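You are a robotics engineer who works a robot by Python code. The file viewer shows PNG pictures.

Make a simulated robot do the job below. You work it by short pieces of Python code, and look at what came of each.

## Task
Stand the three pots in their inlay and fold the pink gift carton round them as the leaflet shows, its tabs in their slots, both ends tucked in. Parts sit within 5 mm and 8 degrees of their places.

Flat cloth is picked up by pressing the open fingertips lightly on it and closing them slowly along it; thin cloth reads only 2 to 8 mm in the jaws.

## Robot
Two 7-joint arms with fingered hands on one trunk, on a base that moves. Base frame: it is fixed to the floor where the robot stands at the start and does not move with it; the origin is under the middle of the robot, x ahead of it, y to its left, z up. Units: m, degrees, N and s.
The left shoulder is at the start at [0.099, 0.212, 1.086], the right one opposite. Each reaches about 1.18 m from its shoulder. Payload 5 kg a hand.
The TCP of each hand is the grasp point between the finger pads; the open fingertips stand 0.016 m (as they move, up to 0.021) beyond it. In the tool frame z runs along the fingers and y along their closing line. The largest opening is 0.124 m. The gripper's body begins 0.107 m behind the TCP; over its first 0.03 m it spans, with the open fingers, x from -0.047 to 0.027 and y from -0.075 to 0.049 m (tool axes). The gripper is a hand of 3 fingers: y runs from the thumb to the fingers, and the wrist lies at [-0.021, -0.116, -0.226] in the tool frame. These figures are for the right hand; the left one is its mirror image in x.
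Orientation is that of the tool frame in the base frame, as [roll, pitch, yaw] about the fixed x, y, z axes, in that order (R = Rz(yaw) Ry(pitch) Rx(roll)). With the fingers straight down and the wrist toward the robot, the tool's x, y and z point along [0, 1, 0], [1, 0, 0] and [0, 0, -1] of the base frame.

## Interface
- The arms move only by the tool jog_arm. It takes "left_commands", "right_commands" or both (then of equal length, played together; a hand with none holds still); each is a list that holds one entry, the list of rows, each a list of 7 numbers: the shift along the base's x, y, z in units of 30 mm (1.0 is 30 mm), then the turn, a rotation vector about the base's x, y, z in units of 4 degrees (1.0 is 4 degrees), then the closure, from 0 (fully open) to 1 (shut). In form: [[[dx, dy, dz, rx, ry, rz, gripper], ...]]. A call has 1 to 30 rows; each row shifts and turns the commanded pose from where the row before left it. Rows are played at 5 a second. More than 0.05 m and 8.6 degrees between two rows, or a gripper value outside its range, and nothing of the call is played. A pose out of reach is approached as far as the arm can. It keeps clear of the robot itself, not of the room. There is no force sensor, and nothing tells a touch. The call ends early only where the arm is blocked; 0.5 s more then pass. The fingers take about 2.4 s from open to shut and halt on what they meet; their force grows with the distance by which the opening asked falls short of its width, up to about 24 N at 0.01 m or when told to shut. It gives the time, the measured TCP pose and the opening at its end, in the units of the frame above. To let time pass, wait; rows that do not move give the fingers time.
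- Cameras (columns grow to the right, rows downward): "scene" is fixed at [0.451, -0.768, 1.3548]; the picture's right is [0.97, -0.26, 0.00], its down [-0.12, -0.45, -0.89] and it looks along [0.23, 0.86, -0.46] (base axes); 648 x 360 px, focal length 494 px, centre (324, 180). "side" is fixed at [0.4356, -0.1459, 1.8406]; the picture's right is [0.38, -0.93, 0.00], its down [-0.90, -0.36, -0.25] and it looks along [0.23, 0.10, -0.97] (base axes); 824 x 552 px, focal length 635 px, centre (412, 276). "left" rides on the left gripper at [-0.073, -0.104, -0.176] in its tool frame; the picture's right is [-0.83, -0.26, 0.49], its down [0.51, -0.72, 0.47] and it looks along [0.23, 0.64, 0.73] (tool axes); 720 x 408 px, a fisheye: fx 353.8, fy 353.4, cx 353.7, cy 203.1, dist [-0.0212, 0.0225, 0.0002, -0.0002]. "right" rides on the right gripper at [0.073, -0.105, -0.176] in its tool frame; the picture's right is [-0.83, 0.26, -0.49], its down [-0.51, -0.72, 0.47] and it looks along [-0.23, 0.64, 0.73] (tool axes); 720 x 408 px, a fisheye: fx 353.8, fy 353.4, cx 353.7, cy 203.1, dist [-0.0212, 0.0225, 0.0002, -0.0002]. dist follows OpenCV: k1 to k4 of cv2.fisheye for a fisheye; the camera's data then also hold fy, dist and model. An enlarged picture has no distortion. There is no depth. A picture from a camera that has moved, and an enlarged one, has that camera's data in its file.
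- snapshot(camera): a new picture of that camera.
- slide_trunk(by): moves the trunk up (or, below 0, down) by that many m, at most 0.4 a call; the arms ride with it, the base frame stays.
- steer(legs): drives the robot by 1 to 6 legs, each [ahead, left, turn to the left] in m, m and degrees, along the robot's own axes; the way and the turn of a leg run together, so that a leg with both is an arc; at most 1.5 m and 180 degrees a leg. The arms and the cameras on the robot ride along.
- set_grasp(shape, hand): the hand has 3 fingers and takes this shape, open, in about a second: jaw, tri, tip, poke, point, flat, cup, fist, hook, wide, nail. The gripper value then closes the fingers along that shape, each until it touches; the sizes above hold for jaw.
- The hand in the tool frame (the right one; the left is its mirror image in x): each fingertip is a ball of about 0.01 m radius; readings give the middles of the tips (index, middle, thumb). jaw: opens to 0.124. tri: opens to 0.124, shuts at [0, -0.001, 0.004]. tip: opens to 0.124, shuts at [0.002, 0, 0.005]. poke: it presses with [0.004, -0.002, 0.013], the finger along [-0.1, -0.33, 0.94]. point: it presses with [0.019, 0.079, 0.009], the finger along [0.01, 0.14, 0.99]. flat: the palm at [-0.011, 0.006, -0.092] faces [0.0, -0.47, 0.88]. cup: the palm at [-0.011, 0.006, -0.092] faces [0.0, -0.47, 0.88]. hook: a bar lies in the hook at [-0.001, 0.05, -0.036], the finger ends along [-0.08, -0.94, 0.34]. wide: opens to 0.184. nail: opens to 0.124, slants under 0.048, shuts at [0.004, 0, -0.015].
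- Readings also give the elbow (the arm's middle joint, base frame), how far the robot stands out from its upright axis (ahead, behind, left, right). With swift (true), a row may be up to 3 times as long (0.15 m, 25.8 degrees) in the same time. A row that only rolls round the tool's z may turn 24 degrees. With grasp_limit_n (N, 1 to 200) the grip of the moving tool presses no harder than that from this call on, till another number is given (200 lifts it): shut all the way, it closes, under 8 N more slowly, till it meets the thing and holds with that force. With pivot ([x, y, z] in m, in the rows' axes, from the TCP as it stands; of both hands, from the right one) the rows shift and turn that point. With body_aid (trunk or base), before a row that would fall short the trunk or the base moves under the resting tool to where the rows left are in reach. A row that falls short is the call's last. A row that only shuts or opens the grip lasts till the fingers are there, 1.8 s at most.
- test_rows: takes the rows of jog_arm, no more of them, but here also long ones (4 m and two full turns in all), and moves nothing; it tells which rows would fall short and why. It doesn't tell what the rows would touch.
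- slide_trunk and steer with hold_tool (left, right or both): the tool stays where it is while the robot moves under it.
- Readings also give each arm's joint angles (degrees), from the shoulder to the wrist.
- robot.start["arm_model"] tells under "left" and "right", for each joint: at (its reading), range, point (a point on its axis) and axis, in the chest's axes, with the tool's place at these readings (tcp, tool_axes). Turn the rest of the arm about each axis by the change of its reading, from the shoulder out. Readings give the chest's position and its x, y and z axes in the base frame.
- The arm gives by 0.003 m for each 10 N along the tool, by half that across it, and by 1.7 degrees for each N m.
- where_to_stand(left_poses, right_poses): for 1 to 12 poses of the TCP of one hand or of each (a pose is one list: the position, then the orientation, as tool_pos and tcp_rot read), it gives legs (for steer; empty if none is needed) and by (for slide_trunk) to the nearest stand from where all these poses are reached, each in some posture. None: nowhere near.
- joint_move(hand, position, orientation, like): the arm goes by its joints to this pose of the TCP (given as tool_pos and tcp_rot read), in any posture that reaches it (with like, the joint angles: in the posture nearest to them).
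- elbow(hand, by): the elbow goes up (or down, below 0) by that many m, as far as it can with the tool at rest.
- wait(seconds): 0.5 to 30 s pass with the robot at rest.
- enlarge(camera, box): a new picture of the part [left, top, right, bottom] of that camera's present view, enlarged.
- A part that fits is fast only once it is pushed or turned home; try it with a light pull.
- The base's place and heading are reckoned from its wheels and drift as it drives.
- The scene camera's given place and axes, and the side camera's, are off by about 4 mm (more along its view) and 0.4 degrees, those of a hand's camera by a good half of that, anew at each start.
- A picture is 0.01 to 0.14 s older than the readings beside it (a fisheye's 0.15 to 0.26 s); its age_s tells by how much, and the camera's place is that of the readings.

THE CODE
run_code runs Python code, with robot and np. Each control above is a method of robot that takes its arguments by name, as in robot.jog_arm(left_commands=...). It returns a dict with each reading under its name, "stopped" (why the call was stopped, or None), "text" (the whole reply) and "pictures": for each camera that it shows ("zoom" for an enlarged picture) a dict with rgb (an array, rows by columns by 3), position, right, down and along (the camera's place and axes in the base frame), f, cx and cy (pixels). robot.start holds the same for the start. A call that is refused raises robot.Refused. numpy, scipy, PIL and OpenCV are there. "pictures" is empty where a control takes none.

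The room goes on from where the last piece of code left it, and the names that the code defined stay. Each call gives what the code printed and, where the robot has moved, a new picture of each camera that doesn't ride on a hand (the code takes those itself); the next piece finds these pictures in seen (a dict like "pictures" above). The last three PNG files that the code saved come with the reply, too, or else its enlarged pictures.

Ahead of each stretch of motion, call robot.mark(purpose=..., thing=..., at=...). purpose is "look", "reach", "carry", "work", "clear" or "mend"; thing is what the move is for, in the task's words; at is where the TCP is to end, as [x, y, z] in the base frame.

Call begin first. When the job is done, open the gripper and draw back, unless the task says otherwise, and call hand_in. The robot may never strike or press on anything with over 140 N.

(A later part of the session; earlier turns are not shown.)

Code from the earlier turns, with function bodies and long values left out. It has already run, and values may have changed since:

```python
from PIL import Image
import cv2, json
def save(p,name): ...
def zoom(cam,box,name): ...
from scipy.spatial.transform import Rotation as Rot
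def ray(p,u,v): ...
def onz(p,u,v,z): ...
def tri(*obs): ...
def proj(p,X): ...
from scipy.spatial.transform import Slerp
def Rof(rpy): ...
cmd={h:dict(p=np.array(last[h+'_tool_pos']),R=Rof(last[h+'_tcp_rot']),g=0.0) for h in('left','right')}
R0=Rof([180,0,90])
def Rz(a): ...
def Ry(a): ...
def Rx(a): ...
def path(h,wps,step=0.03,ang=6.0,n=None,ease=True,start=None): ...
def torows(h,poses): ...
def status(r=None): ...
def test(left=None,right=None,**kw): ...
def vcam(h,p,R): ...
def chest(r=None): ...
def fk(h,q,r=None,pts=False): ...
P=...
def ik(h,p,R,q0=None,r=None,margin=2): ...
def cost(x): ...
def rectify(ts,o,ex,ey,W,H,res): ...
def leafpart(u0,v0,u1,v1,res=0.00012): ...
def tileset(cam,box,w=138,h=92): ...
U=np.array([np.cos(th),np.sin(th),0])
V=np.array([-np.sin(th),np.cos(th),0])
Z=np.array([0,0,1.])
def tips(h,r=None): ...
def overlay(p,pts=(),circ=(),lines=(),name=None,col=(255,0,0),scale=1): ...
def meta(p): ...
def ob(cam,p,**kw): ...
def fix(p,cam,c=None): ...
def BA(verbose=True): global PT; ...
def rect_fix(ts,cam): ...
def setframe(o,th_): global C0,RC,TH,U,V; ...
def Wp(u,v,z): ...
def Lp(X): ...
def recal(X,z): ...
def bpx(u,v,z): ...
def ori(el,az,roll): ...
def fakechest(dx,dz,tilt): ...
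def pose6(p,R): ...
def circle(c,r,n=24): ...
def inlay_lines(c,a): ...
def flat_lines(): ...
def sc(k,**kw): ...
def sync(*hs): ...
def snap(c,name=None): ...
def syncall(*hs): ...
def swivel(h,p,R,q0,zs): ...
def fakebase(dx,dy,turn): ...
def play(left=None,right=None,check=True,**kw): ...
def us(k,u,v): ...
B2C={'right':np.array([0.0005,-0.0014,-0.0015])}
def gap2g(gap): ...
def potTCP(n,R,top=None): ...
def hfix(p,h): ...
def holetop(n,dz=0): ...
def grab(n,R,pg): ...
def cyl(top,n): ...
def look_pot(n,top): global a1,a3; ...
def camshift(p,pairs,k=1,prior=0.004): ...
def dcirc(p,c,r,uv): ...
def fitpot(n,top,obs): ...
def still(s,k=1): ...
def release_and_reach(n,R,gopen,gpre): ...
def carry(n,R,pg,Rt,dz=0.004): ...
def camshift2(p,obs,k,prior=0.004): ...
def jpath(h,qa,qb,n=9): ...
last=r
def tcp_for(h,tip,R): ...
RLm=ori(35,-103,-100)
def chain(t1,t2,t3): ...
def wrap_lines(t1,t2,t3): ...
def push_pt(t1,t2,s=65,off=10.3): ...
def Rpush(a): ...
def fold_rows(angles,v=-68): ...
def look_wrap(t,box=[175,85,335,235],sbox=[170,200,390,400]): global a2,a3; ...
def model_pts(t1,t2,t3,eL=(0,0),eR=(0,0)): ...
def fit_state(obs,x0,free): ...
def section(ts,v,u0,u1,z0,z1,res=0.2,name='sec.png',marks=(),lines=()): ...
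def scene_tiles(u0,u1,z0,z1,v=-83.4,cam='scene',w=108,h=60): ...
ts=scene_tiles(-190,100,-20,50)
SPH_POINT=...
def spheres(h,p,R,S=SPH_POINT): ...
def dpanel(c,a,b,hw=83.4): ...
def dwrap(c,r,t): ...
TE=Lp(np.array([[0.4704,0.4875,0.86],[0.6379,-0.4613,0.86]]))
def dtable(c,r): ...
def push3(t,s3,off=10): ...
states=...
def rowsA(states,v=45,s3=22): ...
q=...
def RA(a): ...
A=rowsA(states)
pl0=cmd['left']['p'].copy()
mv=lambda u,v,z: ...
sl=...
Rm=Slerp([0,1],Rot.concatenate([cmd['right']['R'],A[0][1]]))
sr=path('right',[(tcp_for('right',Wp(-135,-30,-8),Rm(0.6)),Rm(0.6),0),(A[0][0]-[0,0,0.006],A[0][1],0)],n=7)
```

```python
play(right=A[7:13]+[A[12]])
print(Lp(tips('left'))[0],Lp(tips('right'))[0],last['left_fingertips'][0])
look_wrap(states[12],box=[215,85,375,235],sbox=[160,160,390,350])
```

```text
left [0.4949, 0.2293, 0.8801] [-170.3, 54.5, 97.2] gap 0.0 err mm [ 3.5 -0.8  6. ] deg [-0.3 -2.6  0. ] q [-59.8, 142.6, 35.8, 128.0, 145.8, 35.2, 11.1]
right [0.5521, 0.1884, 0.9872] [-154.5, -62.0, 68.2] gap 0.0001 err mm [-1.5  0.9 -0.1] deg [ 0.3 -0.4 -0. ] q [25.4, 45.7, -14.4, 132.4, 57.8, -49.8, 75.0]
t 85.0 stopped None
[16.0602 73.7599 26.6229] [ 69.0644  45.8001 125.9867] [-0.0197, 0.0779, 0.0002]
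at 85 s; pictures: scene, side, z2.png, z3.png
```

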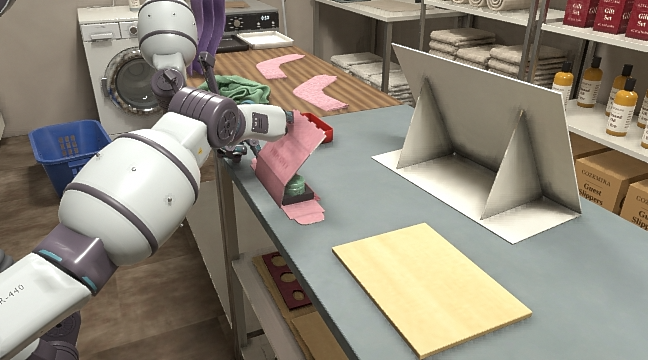

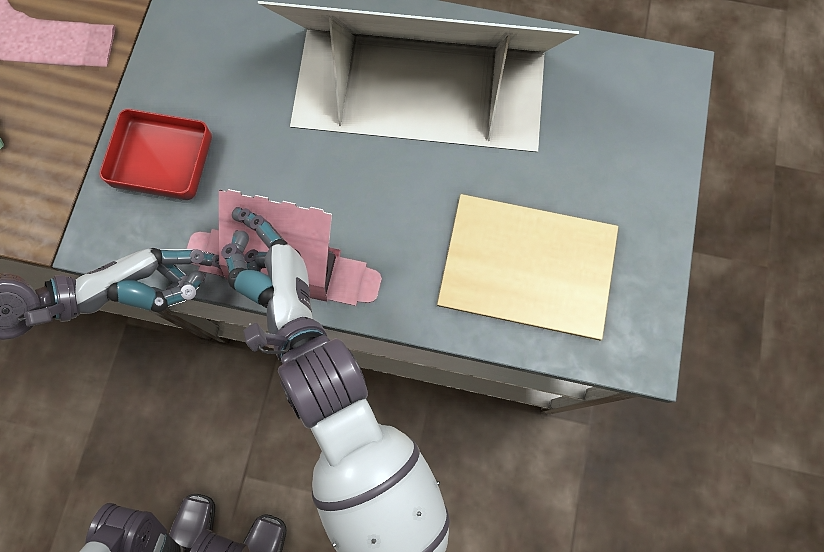

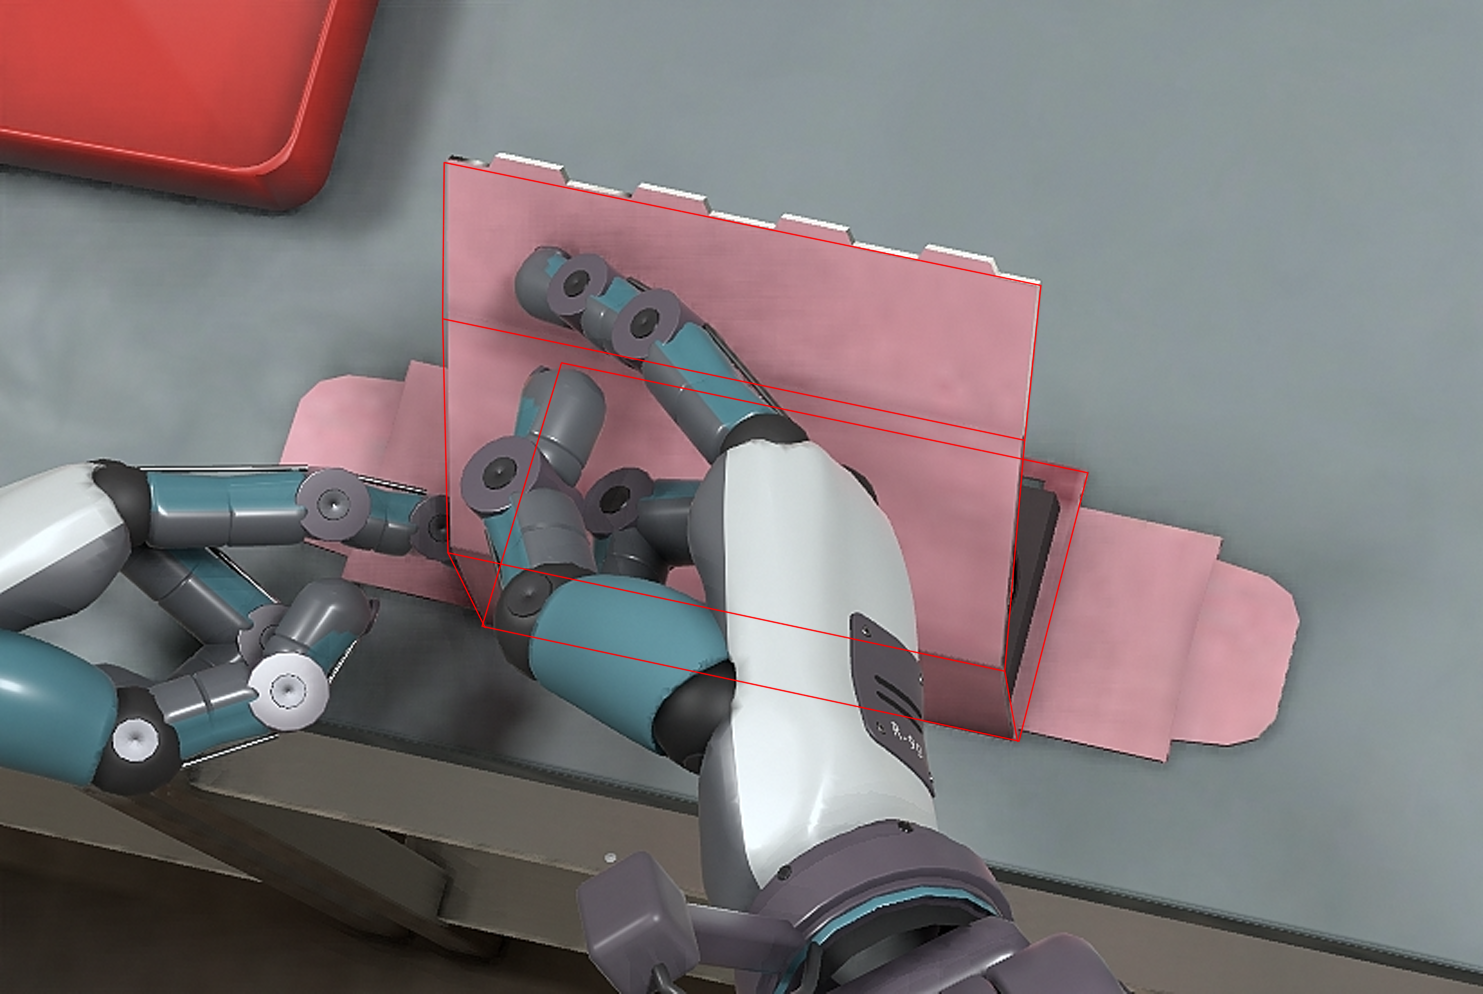

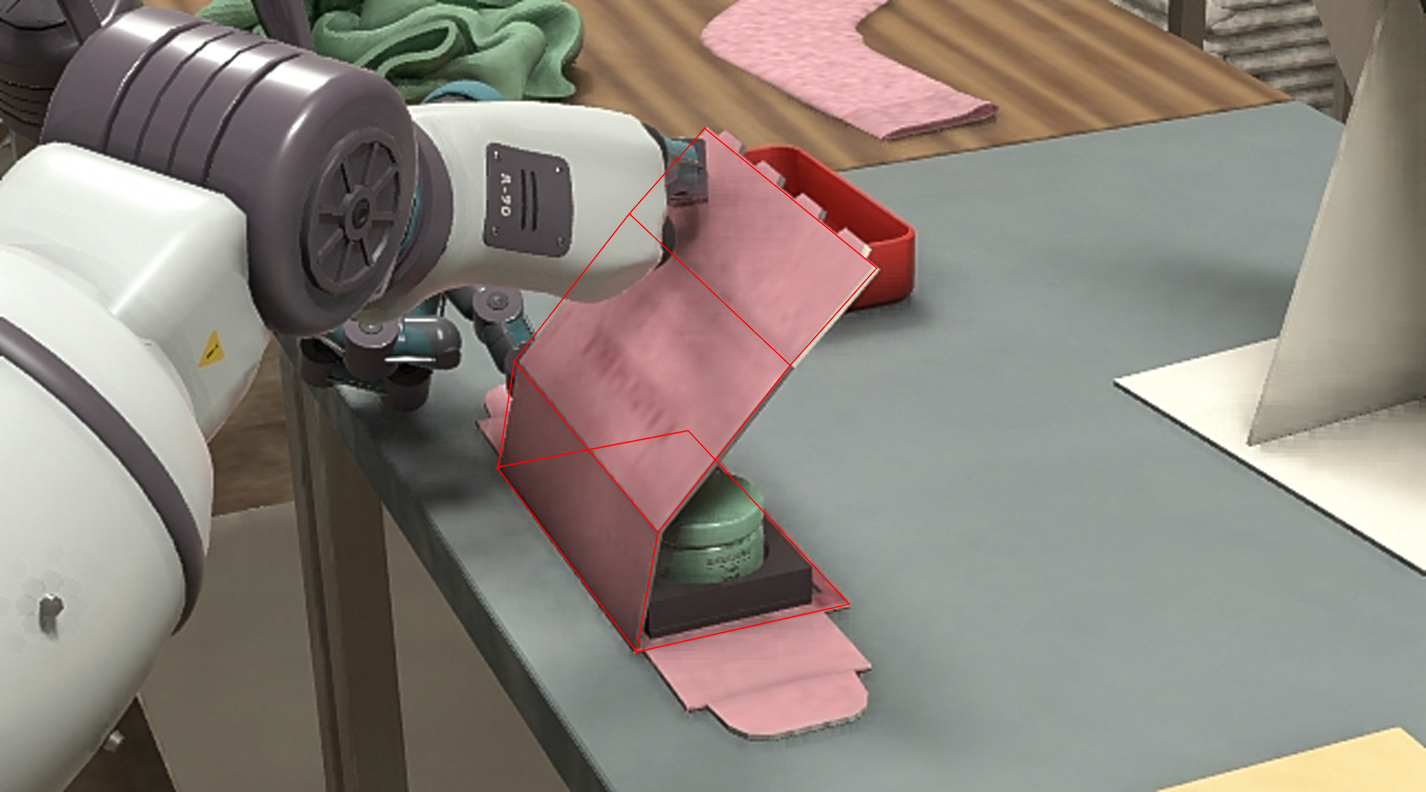

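```python
def RA2(a): return ori(np.interp(a,[130,185],[29.4,55]),np.interp(a,[110,185],[84,96]),np.interp(a,[90,185],[95,116]))
st2=[((102,42,4),23),((102,53,5),25),((102,63,5),28),((102,71,6),31),((102,77,6),33)]
A2=[]
for t,s3 in st2:
    q=push3(t,s3); R=RA2(sum(t)); p=tcp_for('right',Wp(q[0],45,q[1]),R); A2.append((p,R,0)); c,r=spheres('right',p,R); d=dwrap(c,r,t); print(t,c[0].round(),d[:3].round(1),d[3:].min().round(1))
play(right=still(A2))
print(Lp(tips('left'))[0],Lp(tips('right'))[0],last['left_fingertips'][0])
ts=scene_tiles(-20,150,-10,90); P=chain(*st2[-1][0]); section(ts,-83.4,-20,150,-10,90,res=0.14,lines=[P[:4]])
a1=zoom('left',[300,130,560,330],'z1.png')
```

```text
(102, 42, 4) [ 87.  45. 115.] [-0.3  7.3 27.8] 36.9
(102, 53, 5) [101.  45.  99.] [-0.3  8.8 30.9] 31.1
(102, 63, 5) [111.  45.  83.] [-0.2  9.9 32.8] 25.0
(102, 71, 6) [118.  45.  68.] [-0.2 10.6 33.7] 19.2
(102, 77, 6) [122.  45.  57.] [-0.3 10.8 33.8] 14.5
Traceback (most recent call last):
  File "code53", line 7, in <module>
    play(right=still(A2))
    ~~~~^^^^^^^^^^^^^^^^^
  File "code25", line 12, in play
    r=_play(left=left,right=right,**kw)
  File "code5", line 44, in play
    r=robot.jog_arm(**a,**kw); last=r
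Refused: row 1 steps farther than a row can; nothing moved
at 85 s; pictures: scene, side
```

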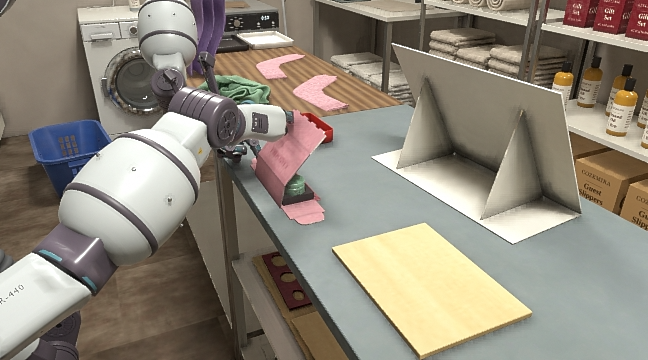

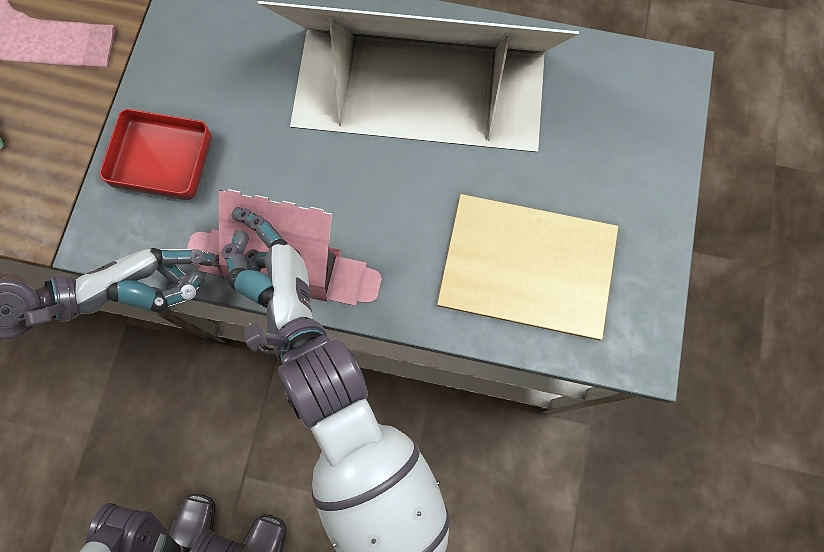

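```python
def dense(h,poses,step=0.045,ang=8.0):
    out=[];p,R,g=cmd[h]['p'],cmd[h]['R'],cmd[h]['g']
    for q,S,g2 in poses:
        n=int(np.ceil(max(np.linalg.norm(q-p)/step,np.degrees((S*R.inv()).magnitude())/ang,1e-6))); f=Slerp([0,1],Rot.concatenate([R,S]))
        out+=[(p+(q-p)*k/n,f(k/n),g+(g2-g)*k/n) for k in range(1,n+1)]; p,R,g=q,S,g2
    return out
def RA2(a): return ori(np.interp(a,[137,185],[25.3,55]),np.interp(a,[137,185],[87,96]),np.interp(a,[137,185],[103.4,112]))
A2=[]
for t,s3 in st2:
    q=push3(t,s3); R=RA2(sum(t)); p=tcp_for('right',Wp(q[0],45,q[1]),R); A2.append((p,R,0)); c,r=spheres('right',p,R); d=dwrap(c,r,t); print(t,c[0].round(),d[:3].round(1),d[3:].min().round(1))
play(right=still(dense('right',A2)))
print(Lp(tips('left'))[0],Lp(tips('right'))[0],last['left_fingertips'][0])
ts=scene_tiles(-20,150,-10,90); P=chain(*st2[-1][0]); section(ts,-83.4,-20,150,-10,90,res=0.14,lines=[P[:4]])
a1=zoom('left',[300,130,560,330],'z1.png')
```

```text
(102, 42, 4) [ 87.  45. 115.] [-0.3  6.3 25. ] 32.3
(102, 53, 5) [101.  45.  99.] [-0.2  8.1 28.8] 26.7
(102, 63, 5) [111.  45.  83.] [-0.2  9.4 31.4] 21.1
(102, 71, 6) [118.  45.  68.] [-0.2 10.3 32.9] 16.0
(102, 77, 6) [122.  45.  57.] [-0.3 10.7 33.3] 11.9
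left [0.495, 0.2292, 0.8797] [-170.3, 54.7, 97.2] gap 0.1191 err mm [ 3.6 -0.9  5.6] deg [-0.5 -2.6  0. ] q [-59.8, 142.6, 35.8, 128.0, 145.8, 35.3, 11.1]
right [0.6032, 0.1931, 0.9229] [-165.7, -32.3, 79.7] gap 0.1191 err mm [ 0.5  0.1 -0.9] deg [ 0.1 -0.4 -0.2] q [46.0, 42.9, -32.0, 126.1, 43.3, -76.1, 73.9]
t 86.6 stopped None
[15.1194 74.2661 26.1952] [120.6313  43.6187  55.4079] [-0.0193, 0.0768, 0.0]
at 87 s; pictures: scene, side, sec.png, z1.png
```

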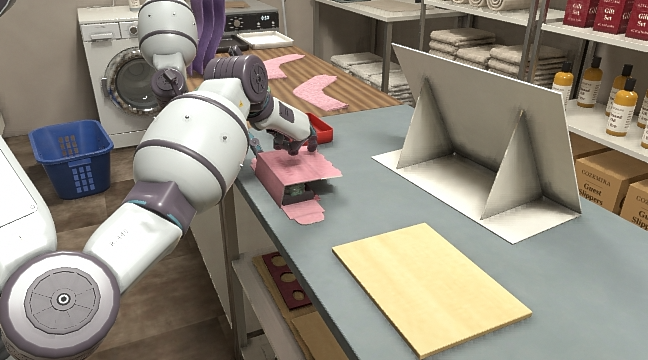

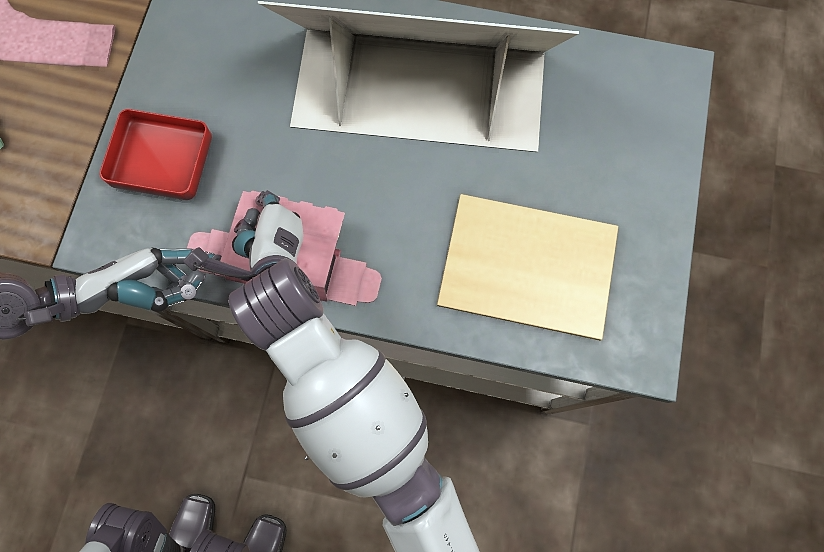

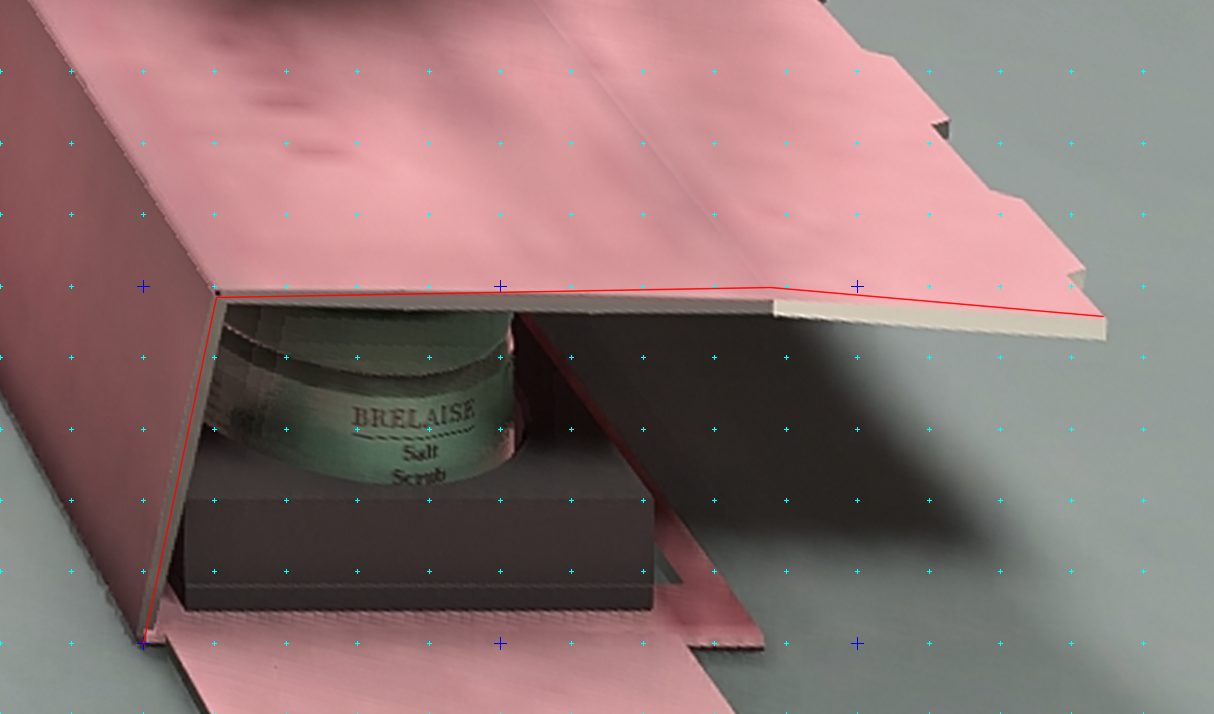

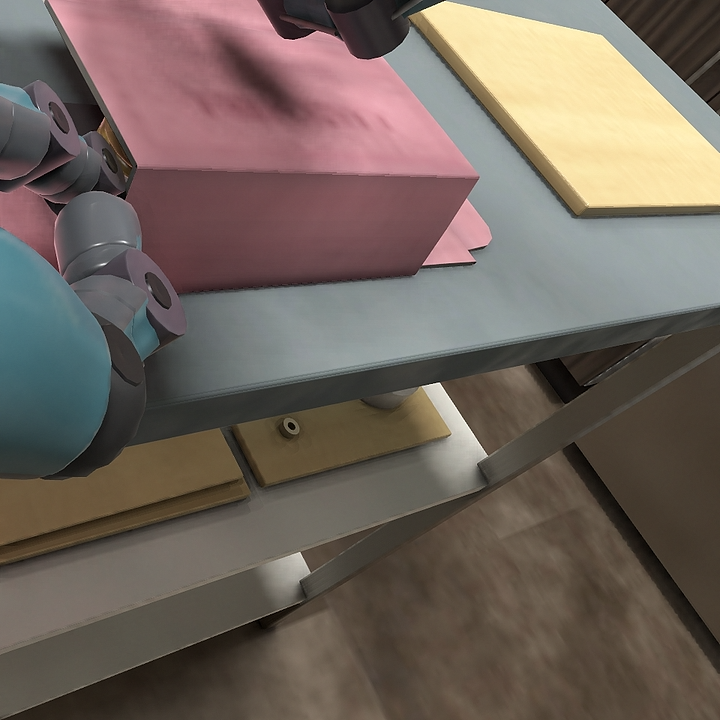

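```python
def RJ(pitch): return RC*Ry(pitch)*R0
Rm=Slerp([0,1],Rot.concatenate([cmd['right']['R'],RJ(18)]))
B=[]
for k,t in enumerate([(102,80,3),(102,81.5,3),(102,83,3.5),(102,84.5,4),(102,85.5,7),(102,85.5,12),(102,85.5,17),(102,85.5,20)]):
    R=Rm(min(1,(k+1)/7)); q=push3(t,35,10.8); p=tcp_for('right',Wp(q[0],45-k*0.3,q[1]),R); B.append((p,R,0)); c,r=spheres('right',p,R); d=dwrap(c,r,t); print(t,c[0].round(),d[:3].round(1),d[3:].min().round(1),c[16].round())
robot.mark(purpose='work',thing='carton front wall',at=[float(x) for x in B[-1][0]])
play(right=still(dense('right',B)))
print(Lp(tips('left'))[0],Lp(tips('right'))[0],last['left_fingertips'][0])
ts=scene_tiles(-20,150,-10,90); P=chain(102,85.5,20); section(ts,-83.4,-20,150,-10,90,res=0.14,lines=[P[:4]])
a1=zoom('left',[300,130,560,330],'z1.png')
```

```text
(102, 80, 3) [124.  45.  53.] [ 0.5 12.2 36. ] 15.1 [-49. -68. 272.]
(102, 81.5, 3) [124.  45.  50.] [ 0.6 12.8 37.5] 17.7 [-38. -59. 281.]
(102, 83, 3.5) [124.  44.  47.] [ 0.6 13.3 38.6] 20.0 [-28. -49. 289.]
(102, 84.5, 4) [124.  44.  44.] [ 0.6 13.6 39.4] 22.5 [-18. -38. 296.]
(102, 85.5, 7) [124.  44.  40.] [ 0.6 13.8 39.6] 23.9 [ -8. -25. 301.]
(102, 85.5, 12) [124.  43.  37.] [ 0.5 13.8 39.2] 24.9 [  1. -12. 305.]
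(102, 85.5, 17) [123.  43.  34.] [ 0.5 13.7 38.3] 25.7 [  9.   3. 309.]
(102, 85.5, 20) [123.  43.  32.] [ 0.5 13.4 37.3] 23.8 [  8.   3. 307.]
left [0.4946, 0.2294, 0.8798] [-170.3, 54.7, 97.2] gap 0.1191 err mm [ 3.2 -0.7  5.7] deg [-0.5 -2.6  0. ] q [-59.8, 142.6, 35.8, 128.0, 145.8, 35.4, 11.1]
right [0.6132, 0.1738, 0.9188] [-163.0, -0.4, 100.3] gap 0.1191 err mm [-0.7  1.4  2.7] deg [ 0.6 -0.9  0.4] q [66.4, 38.2, -48.4, 118.1, 44.7, -100.3, 52.7]
t 88.6 stopped None
[14.7599 74.5321 26.2952] [121.9344  44.1307  34.54  ] [-0.0193, 0.0768, 0.0]
at 89 s; pictures: scene, side, sec.png, z1.png
```

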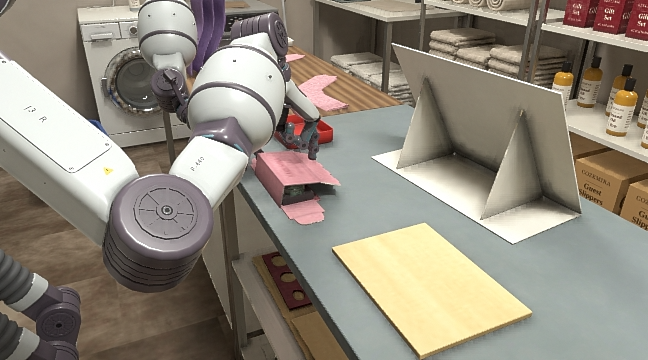

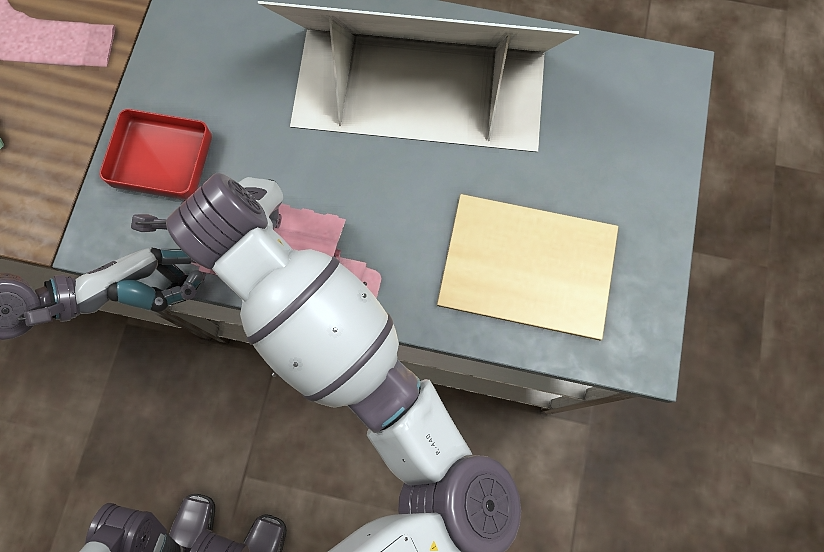

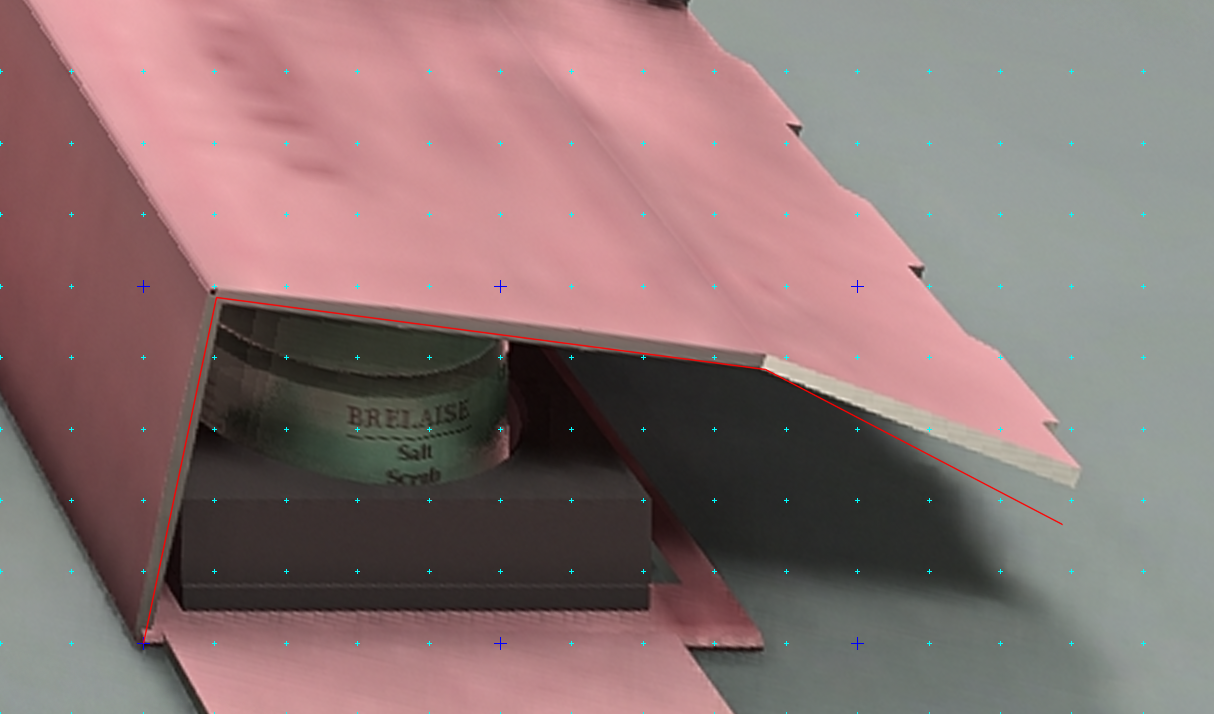

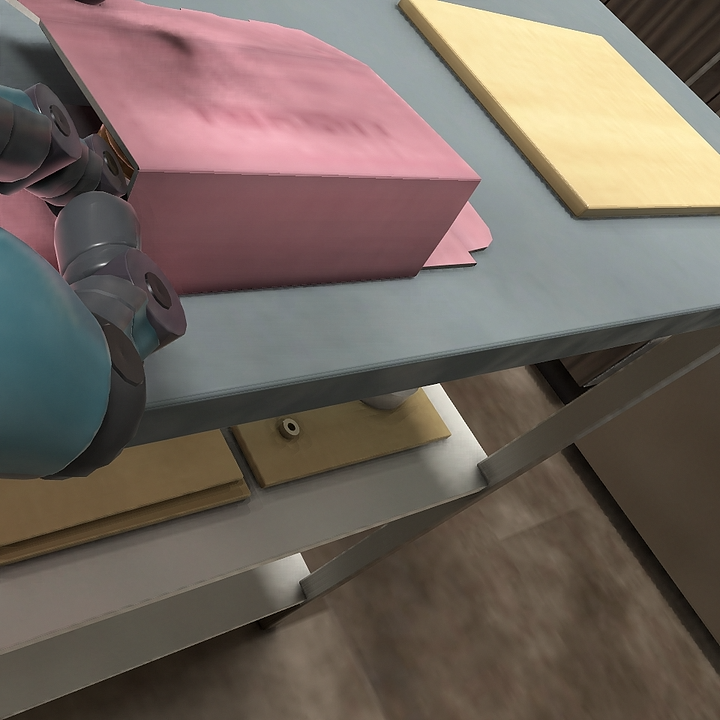

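```python
r=robot.set_grasp(shape='jaw',hand='right'); last=r; cmd['right']['g']=0; status(); print(last['right_fingertips'],Lp(tips('right')))
def sec(t=None,u0=-30,u1=150,z0=-10,z1=90):
    ts=scene_tiles(u0,u1,z0,z1); return section(ts,-83.4,u0,u1,z0,z1,res=0.14,lines=[chain(*t)[:4]] if t else [])
sec()
a3=zoom('scene',[235,105,365,230],'z3.png'); overlay(fix(a3,'scene'),circ=[(t,0.009) for t in tips('right')],name='z3.png',scale=2)
pr=snap('right','right.png')
```

```text
left [0.4934, 0.2289, 0.8779] [-170.2, 54.6, 97.2] gap 0.1191 err mm [ 2.  -1.2  3.8] deg [-0.4 -2.5 -0. ] q [-59.9, 142.7, 35.8, 127.8, 145.9, 35.1, 11.2]
right [0.6141, 0.1735, 0.928] [-163.7, -0.1, 100.4] gap 0.1062 err mm [ 0.2  1.1 11.9] deg [ 0.4 -1.7  0.5] q [66.8, 38.2, -48.4, 118.5, 44.5, -100.7, 52.8]
t 89.5 stopped None
[[0.0103, 0.0738, 0.0036], [-0.0154, 0.0453, 0.003], [0.0031, -0.0639, 0.0056]] [[117.9783  35.0561  42.0708]
 [ 91.0003   9.123   50.6008]
 [-14.6854  26.7232  78.7863]]
at 91 s; pictures: scene, side, sec.png, z3.png, right.png
```

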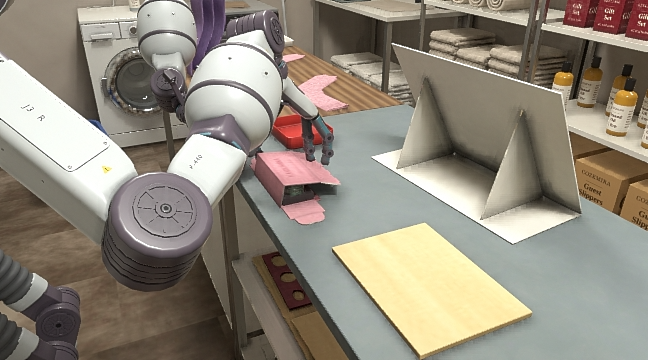

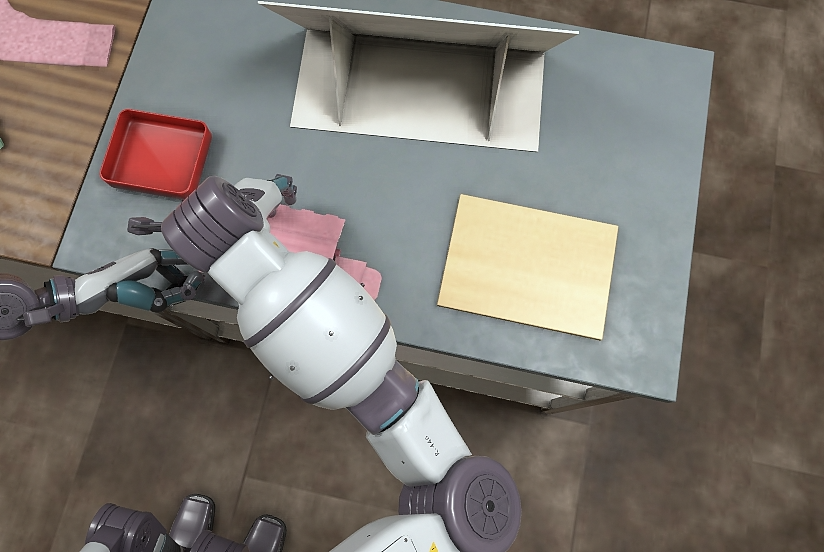

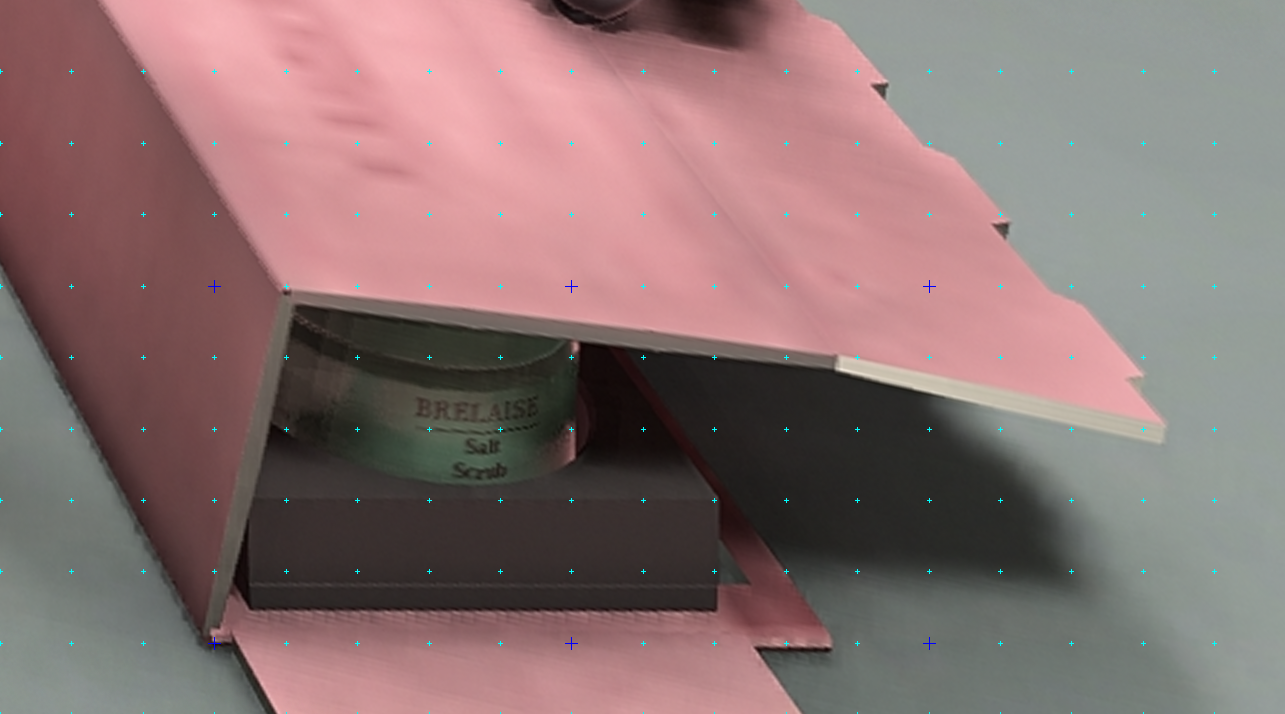

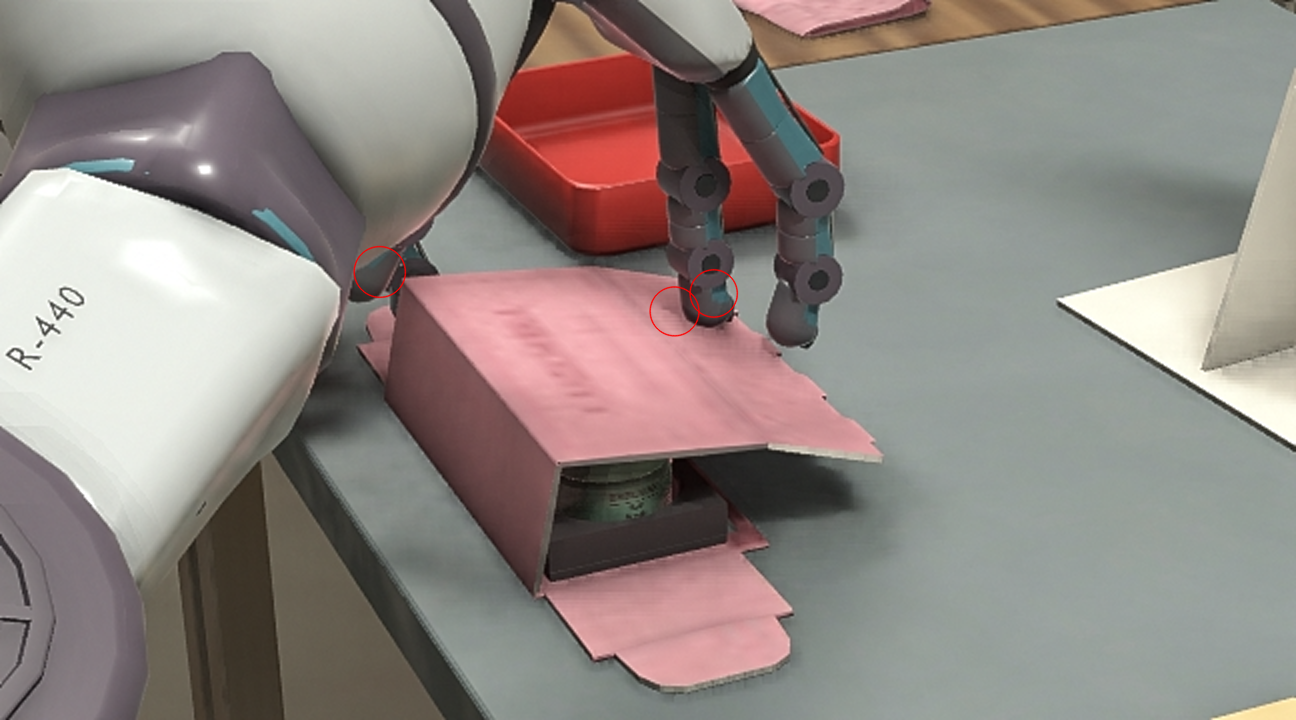

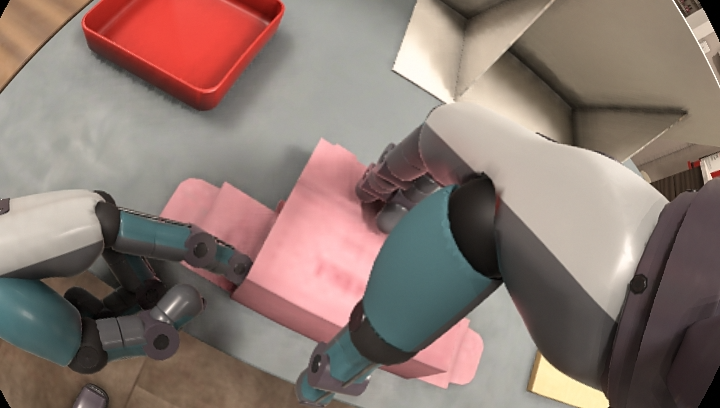

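```python
def nowtips(h):
    r=robot.test_rows(**{h+'_commands':[[[0,0,0,0,0,0,cmd[h]['g']]]]}); return np.array(r[h+' fingertips at the last pose, as now bent (base frame)'])
Tn=nowtips('right'); print(Lp(Tn))
sec()
a3=zoom('scene',[235,105,365,230],'z3.png'); overlay(fix(a3,'scene'),circ=[(t,0.009) for t in Tn],name='z3.png',scale=2)
a1=zoom('right',[220,100,470,350],'z1.png')
```

```text
[[112.4047  31.6908  29.2212]
 [148.3526   5.0873  28.2212]
 [-20.9948  23.5929  75.2212]]
at 91 s; pictures: scene, side, sec.png, z3.png, z1.png
```

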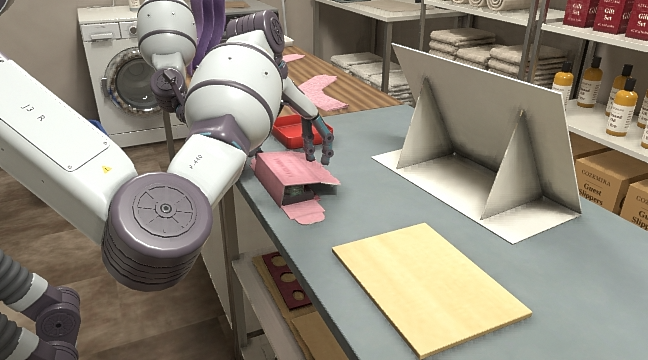

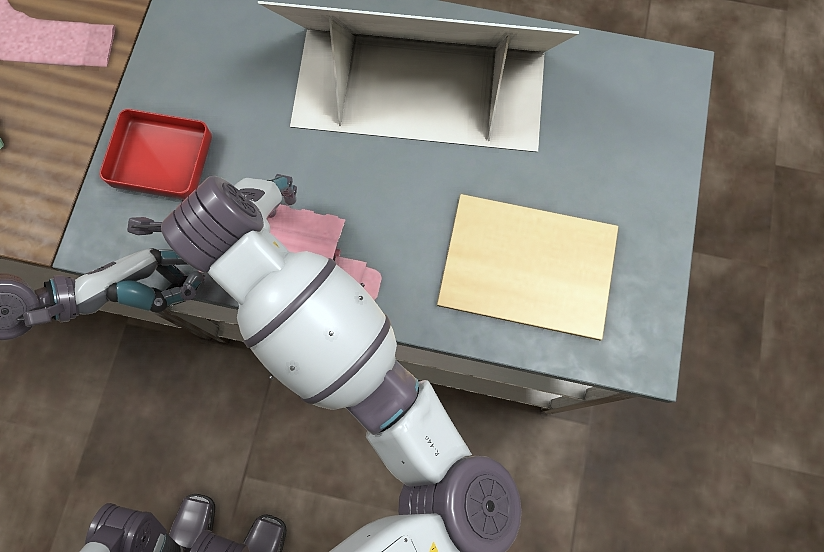

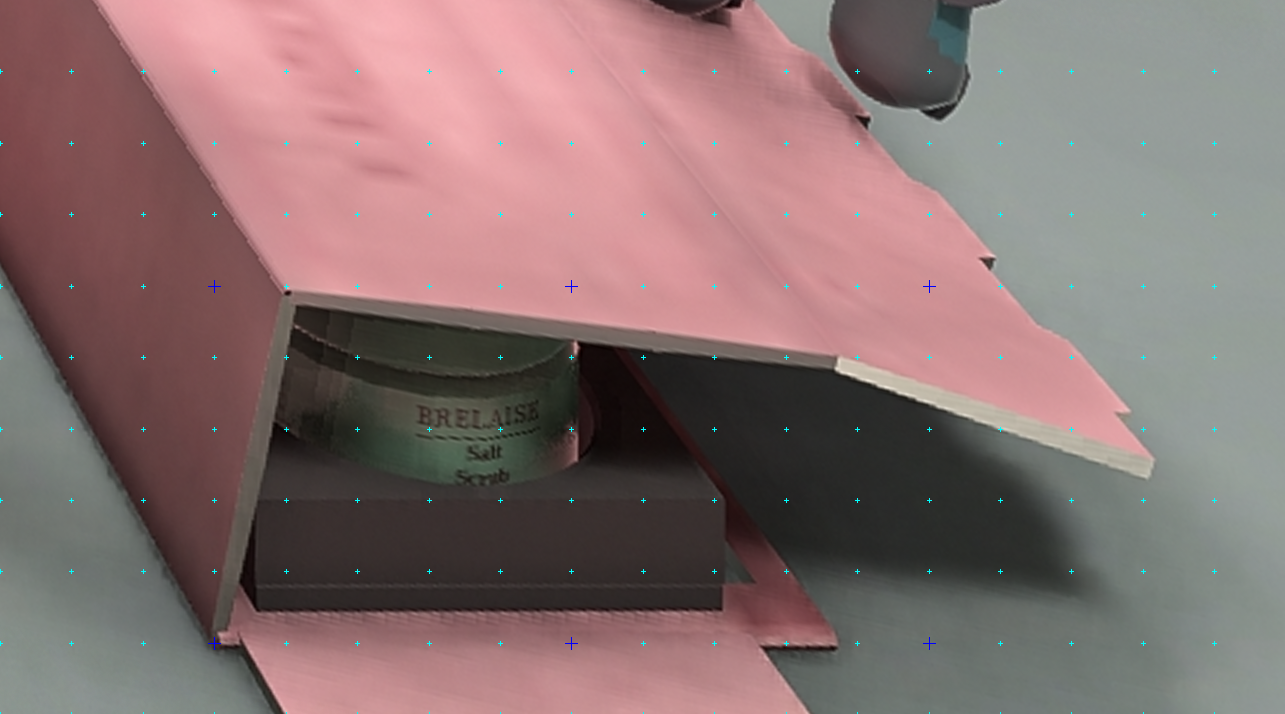

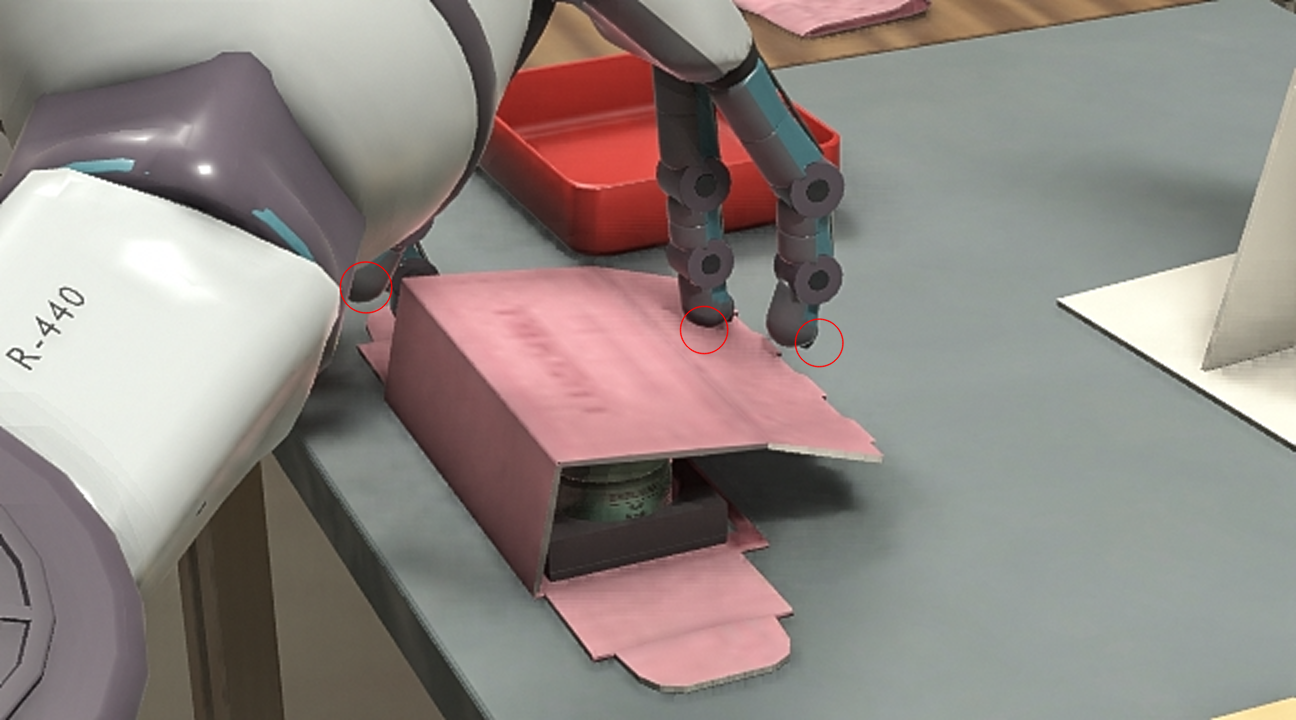

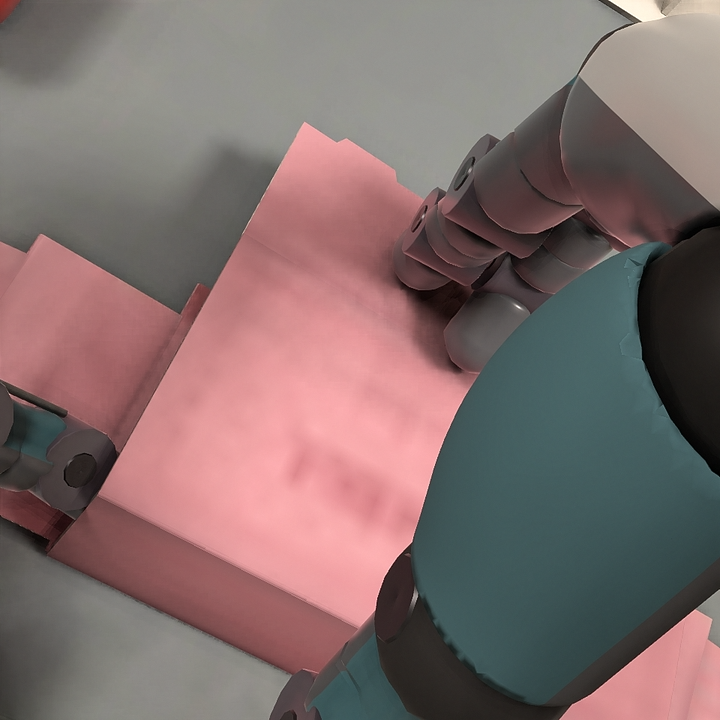

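```python
r=robot.wait(seconds=0.5); last=r; status(); print(last['right_fingertips'],Lp(tips('right')))
sec()
a3=zoom('scene',[235,105,365,230],'z3.png'); overlay(fix(a3,'scene'),circ=[(t,0.009) for t in tips('right')],name='z3.png',scale=2)
```

```text
left [0.4964, 0.2291, 0.8792] [-170.4, 54.6, 97.3] gap 0.0 err mm [ 5.  -1.   5.1] deg [-0.4 -2.6  0.2] q [-59.7, 142.6, 35.7, 128.1, 146.1, 35.6, 11.0]
right [0.6158, 0.1718, 0.9198] [-163.1, -0.1, 100.1] gap 0.1182 err mm [ 1.9 -0.6  3.7] deg [ 0.3 -1.1  0.2] q [66.5, 38.2, -48.5, 118.1, 44.3, -100.5, 52.8]
t 91.1 stopped None
[[0.0084, 0.0714, 0.0037], [-0.0161, 0.078, 0.0028], [0.0002, -0.0722, 0.0014]] [[116.8386  30.8158  33.7396]
 [123.4842   6.3363  32.6393]
 [-19.8674  22.1538  77.6707]]
at 91 s; pictures: scene, side, sec.png, z3.png
```

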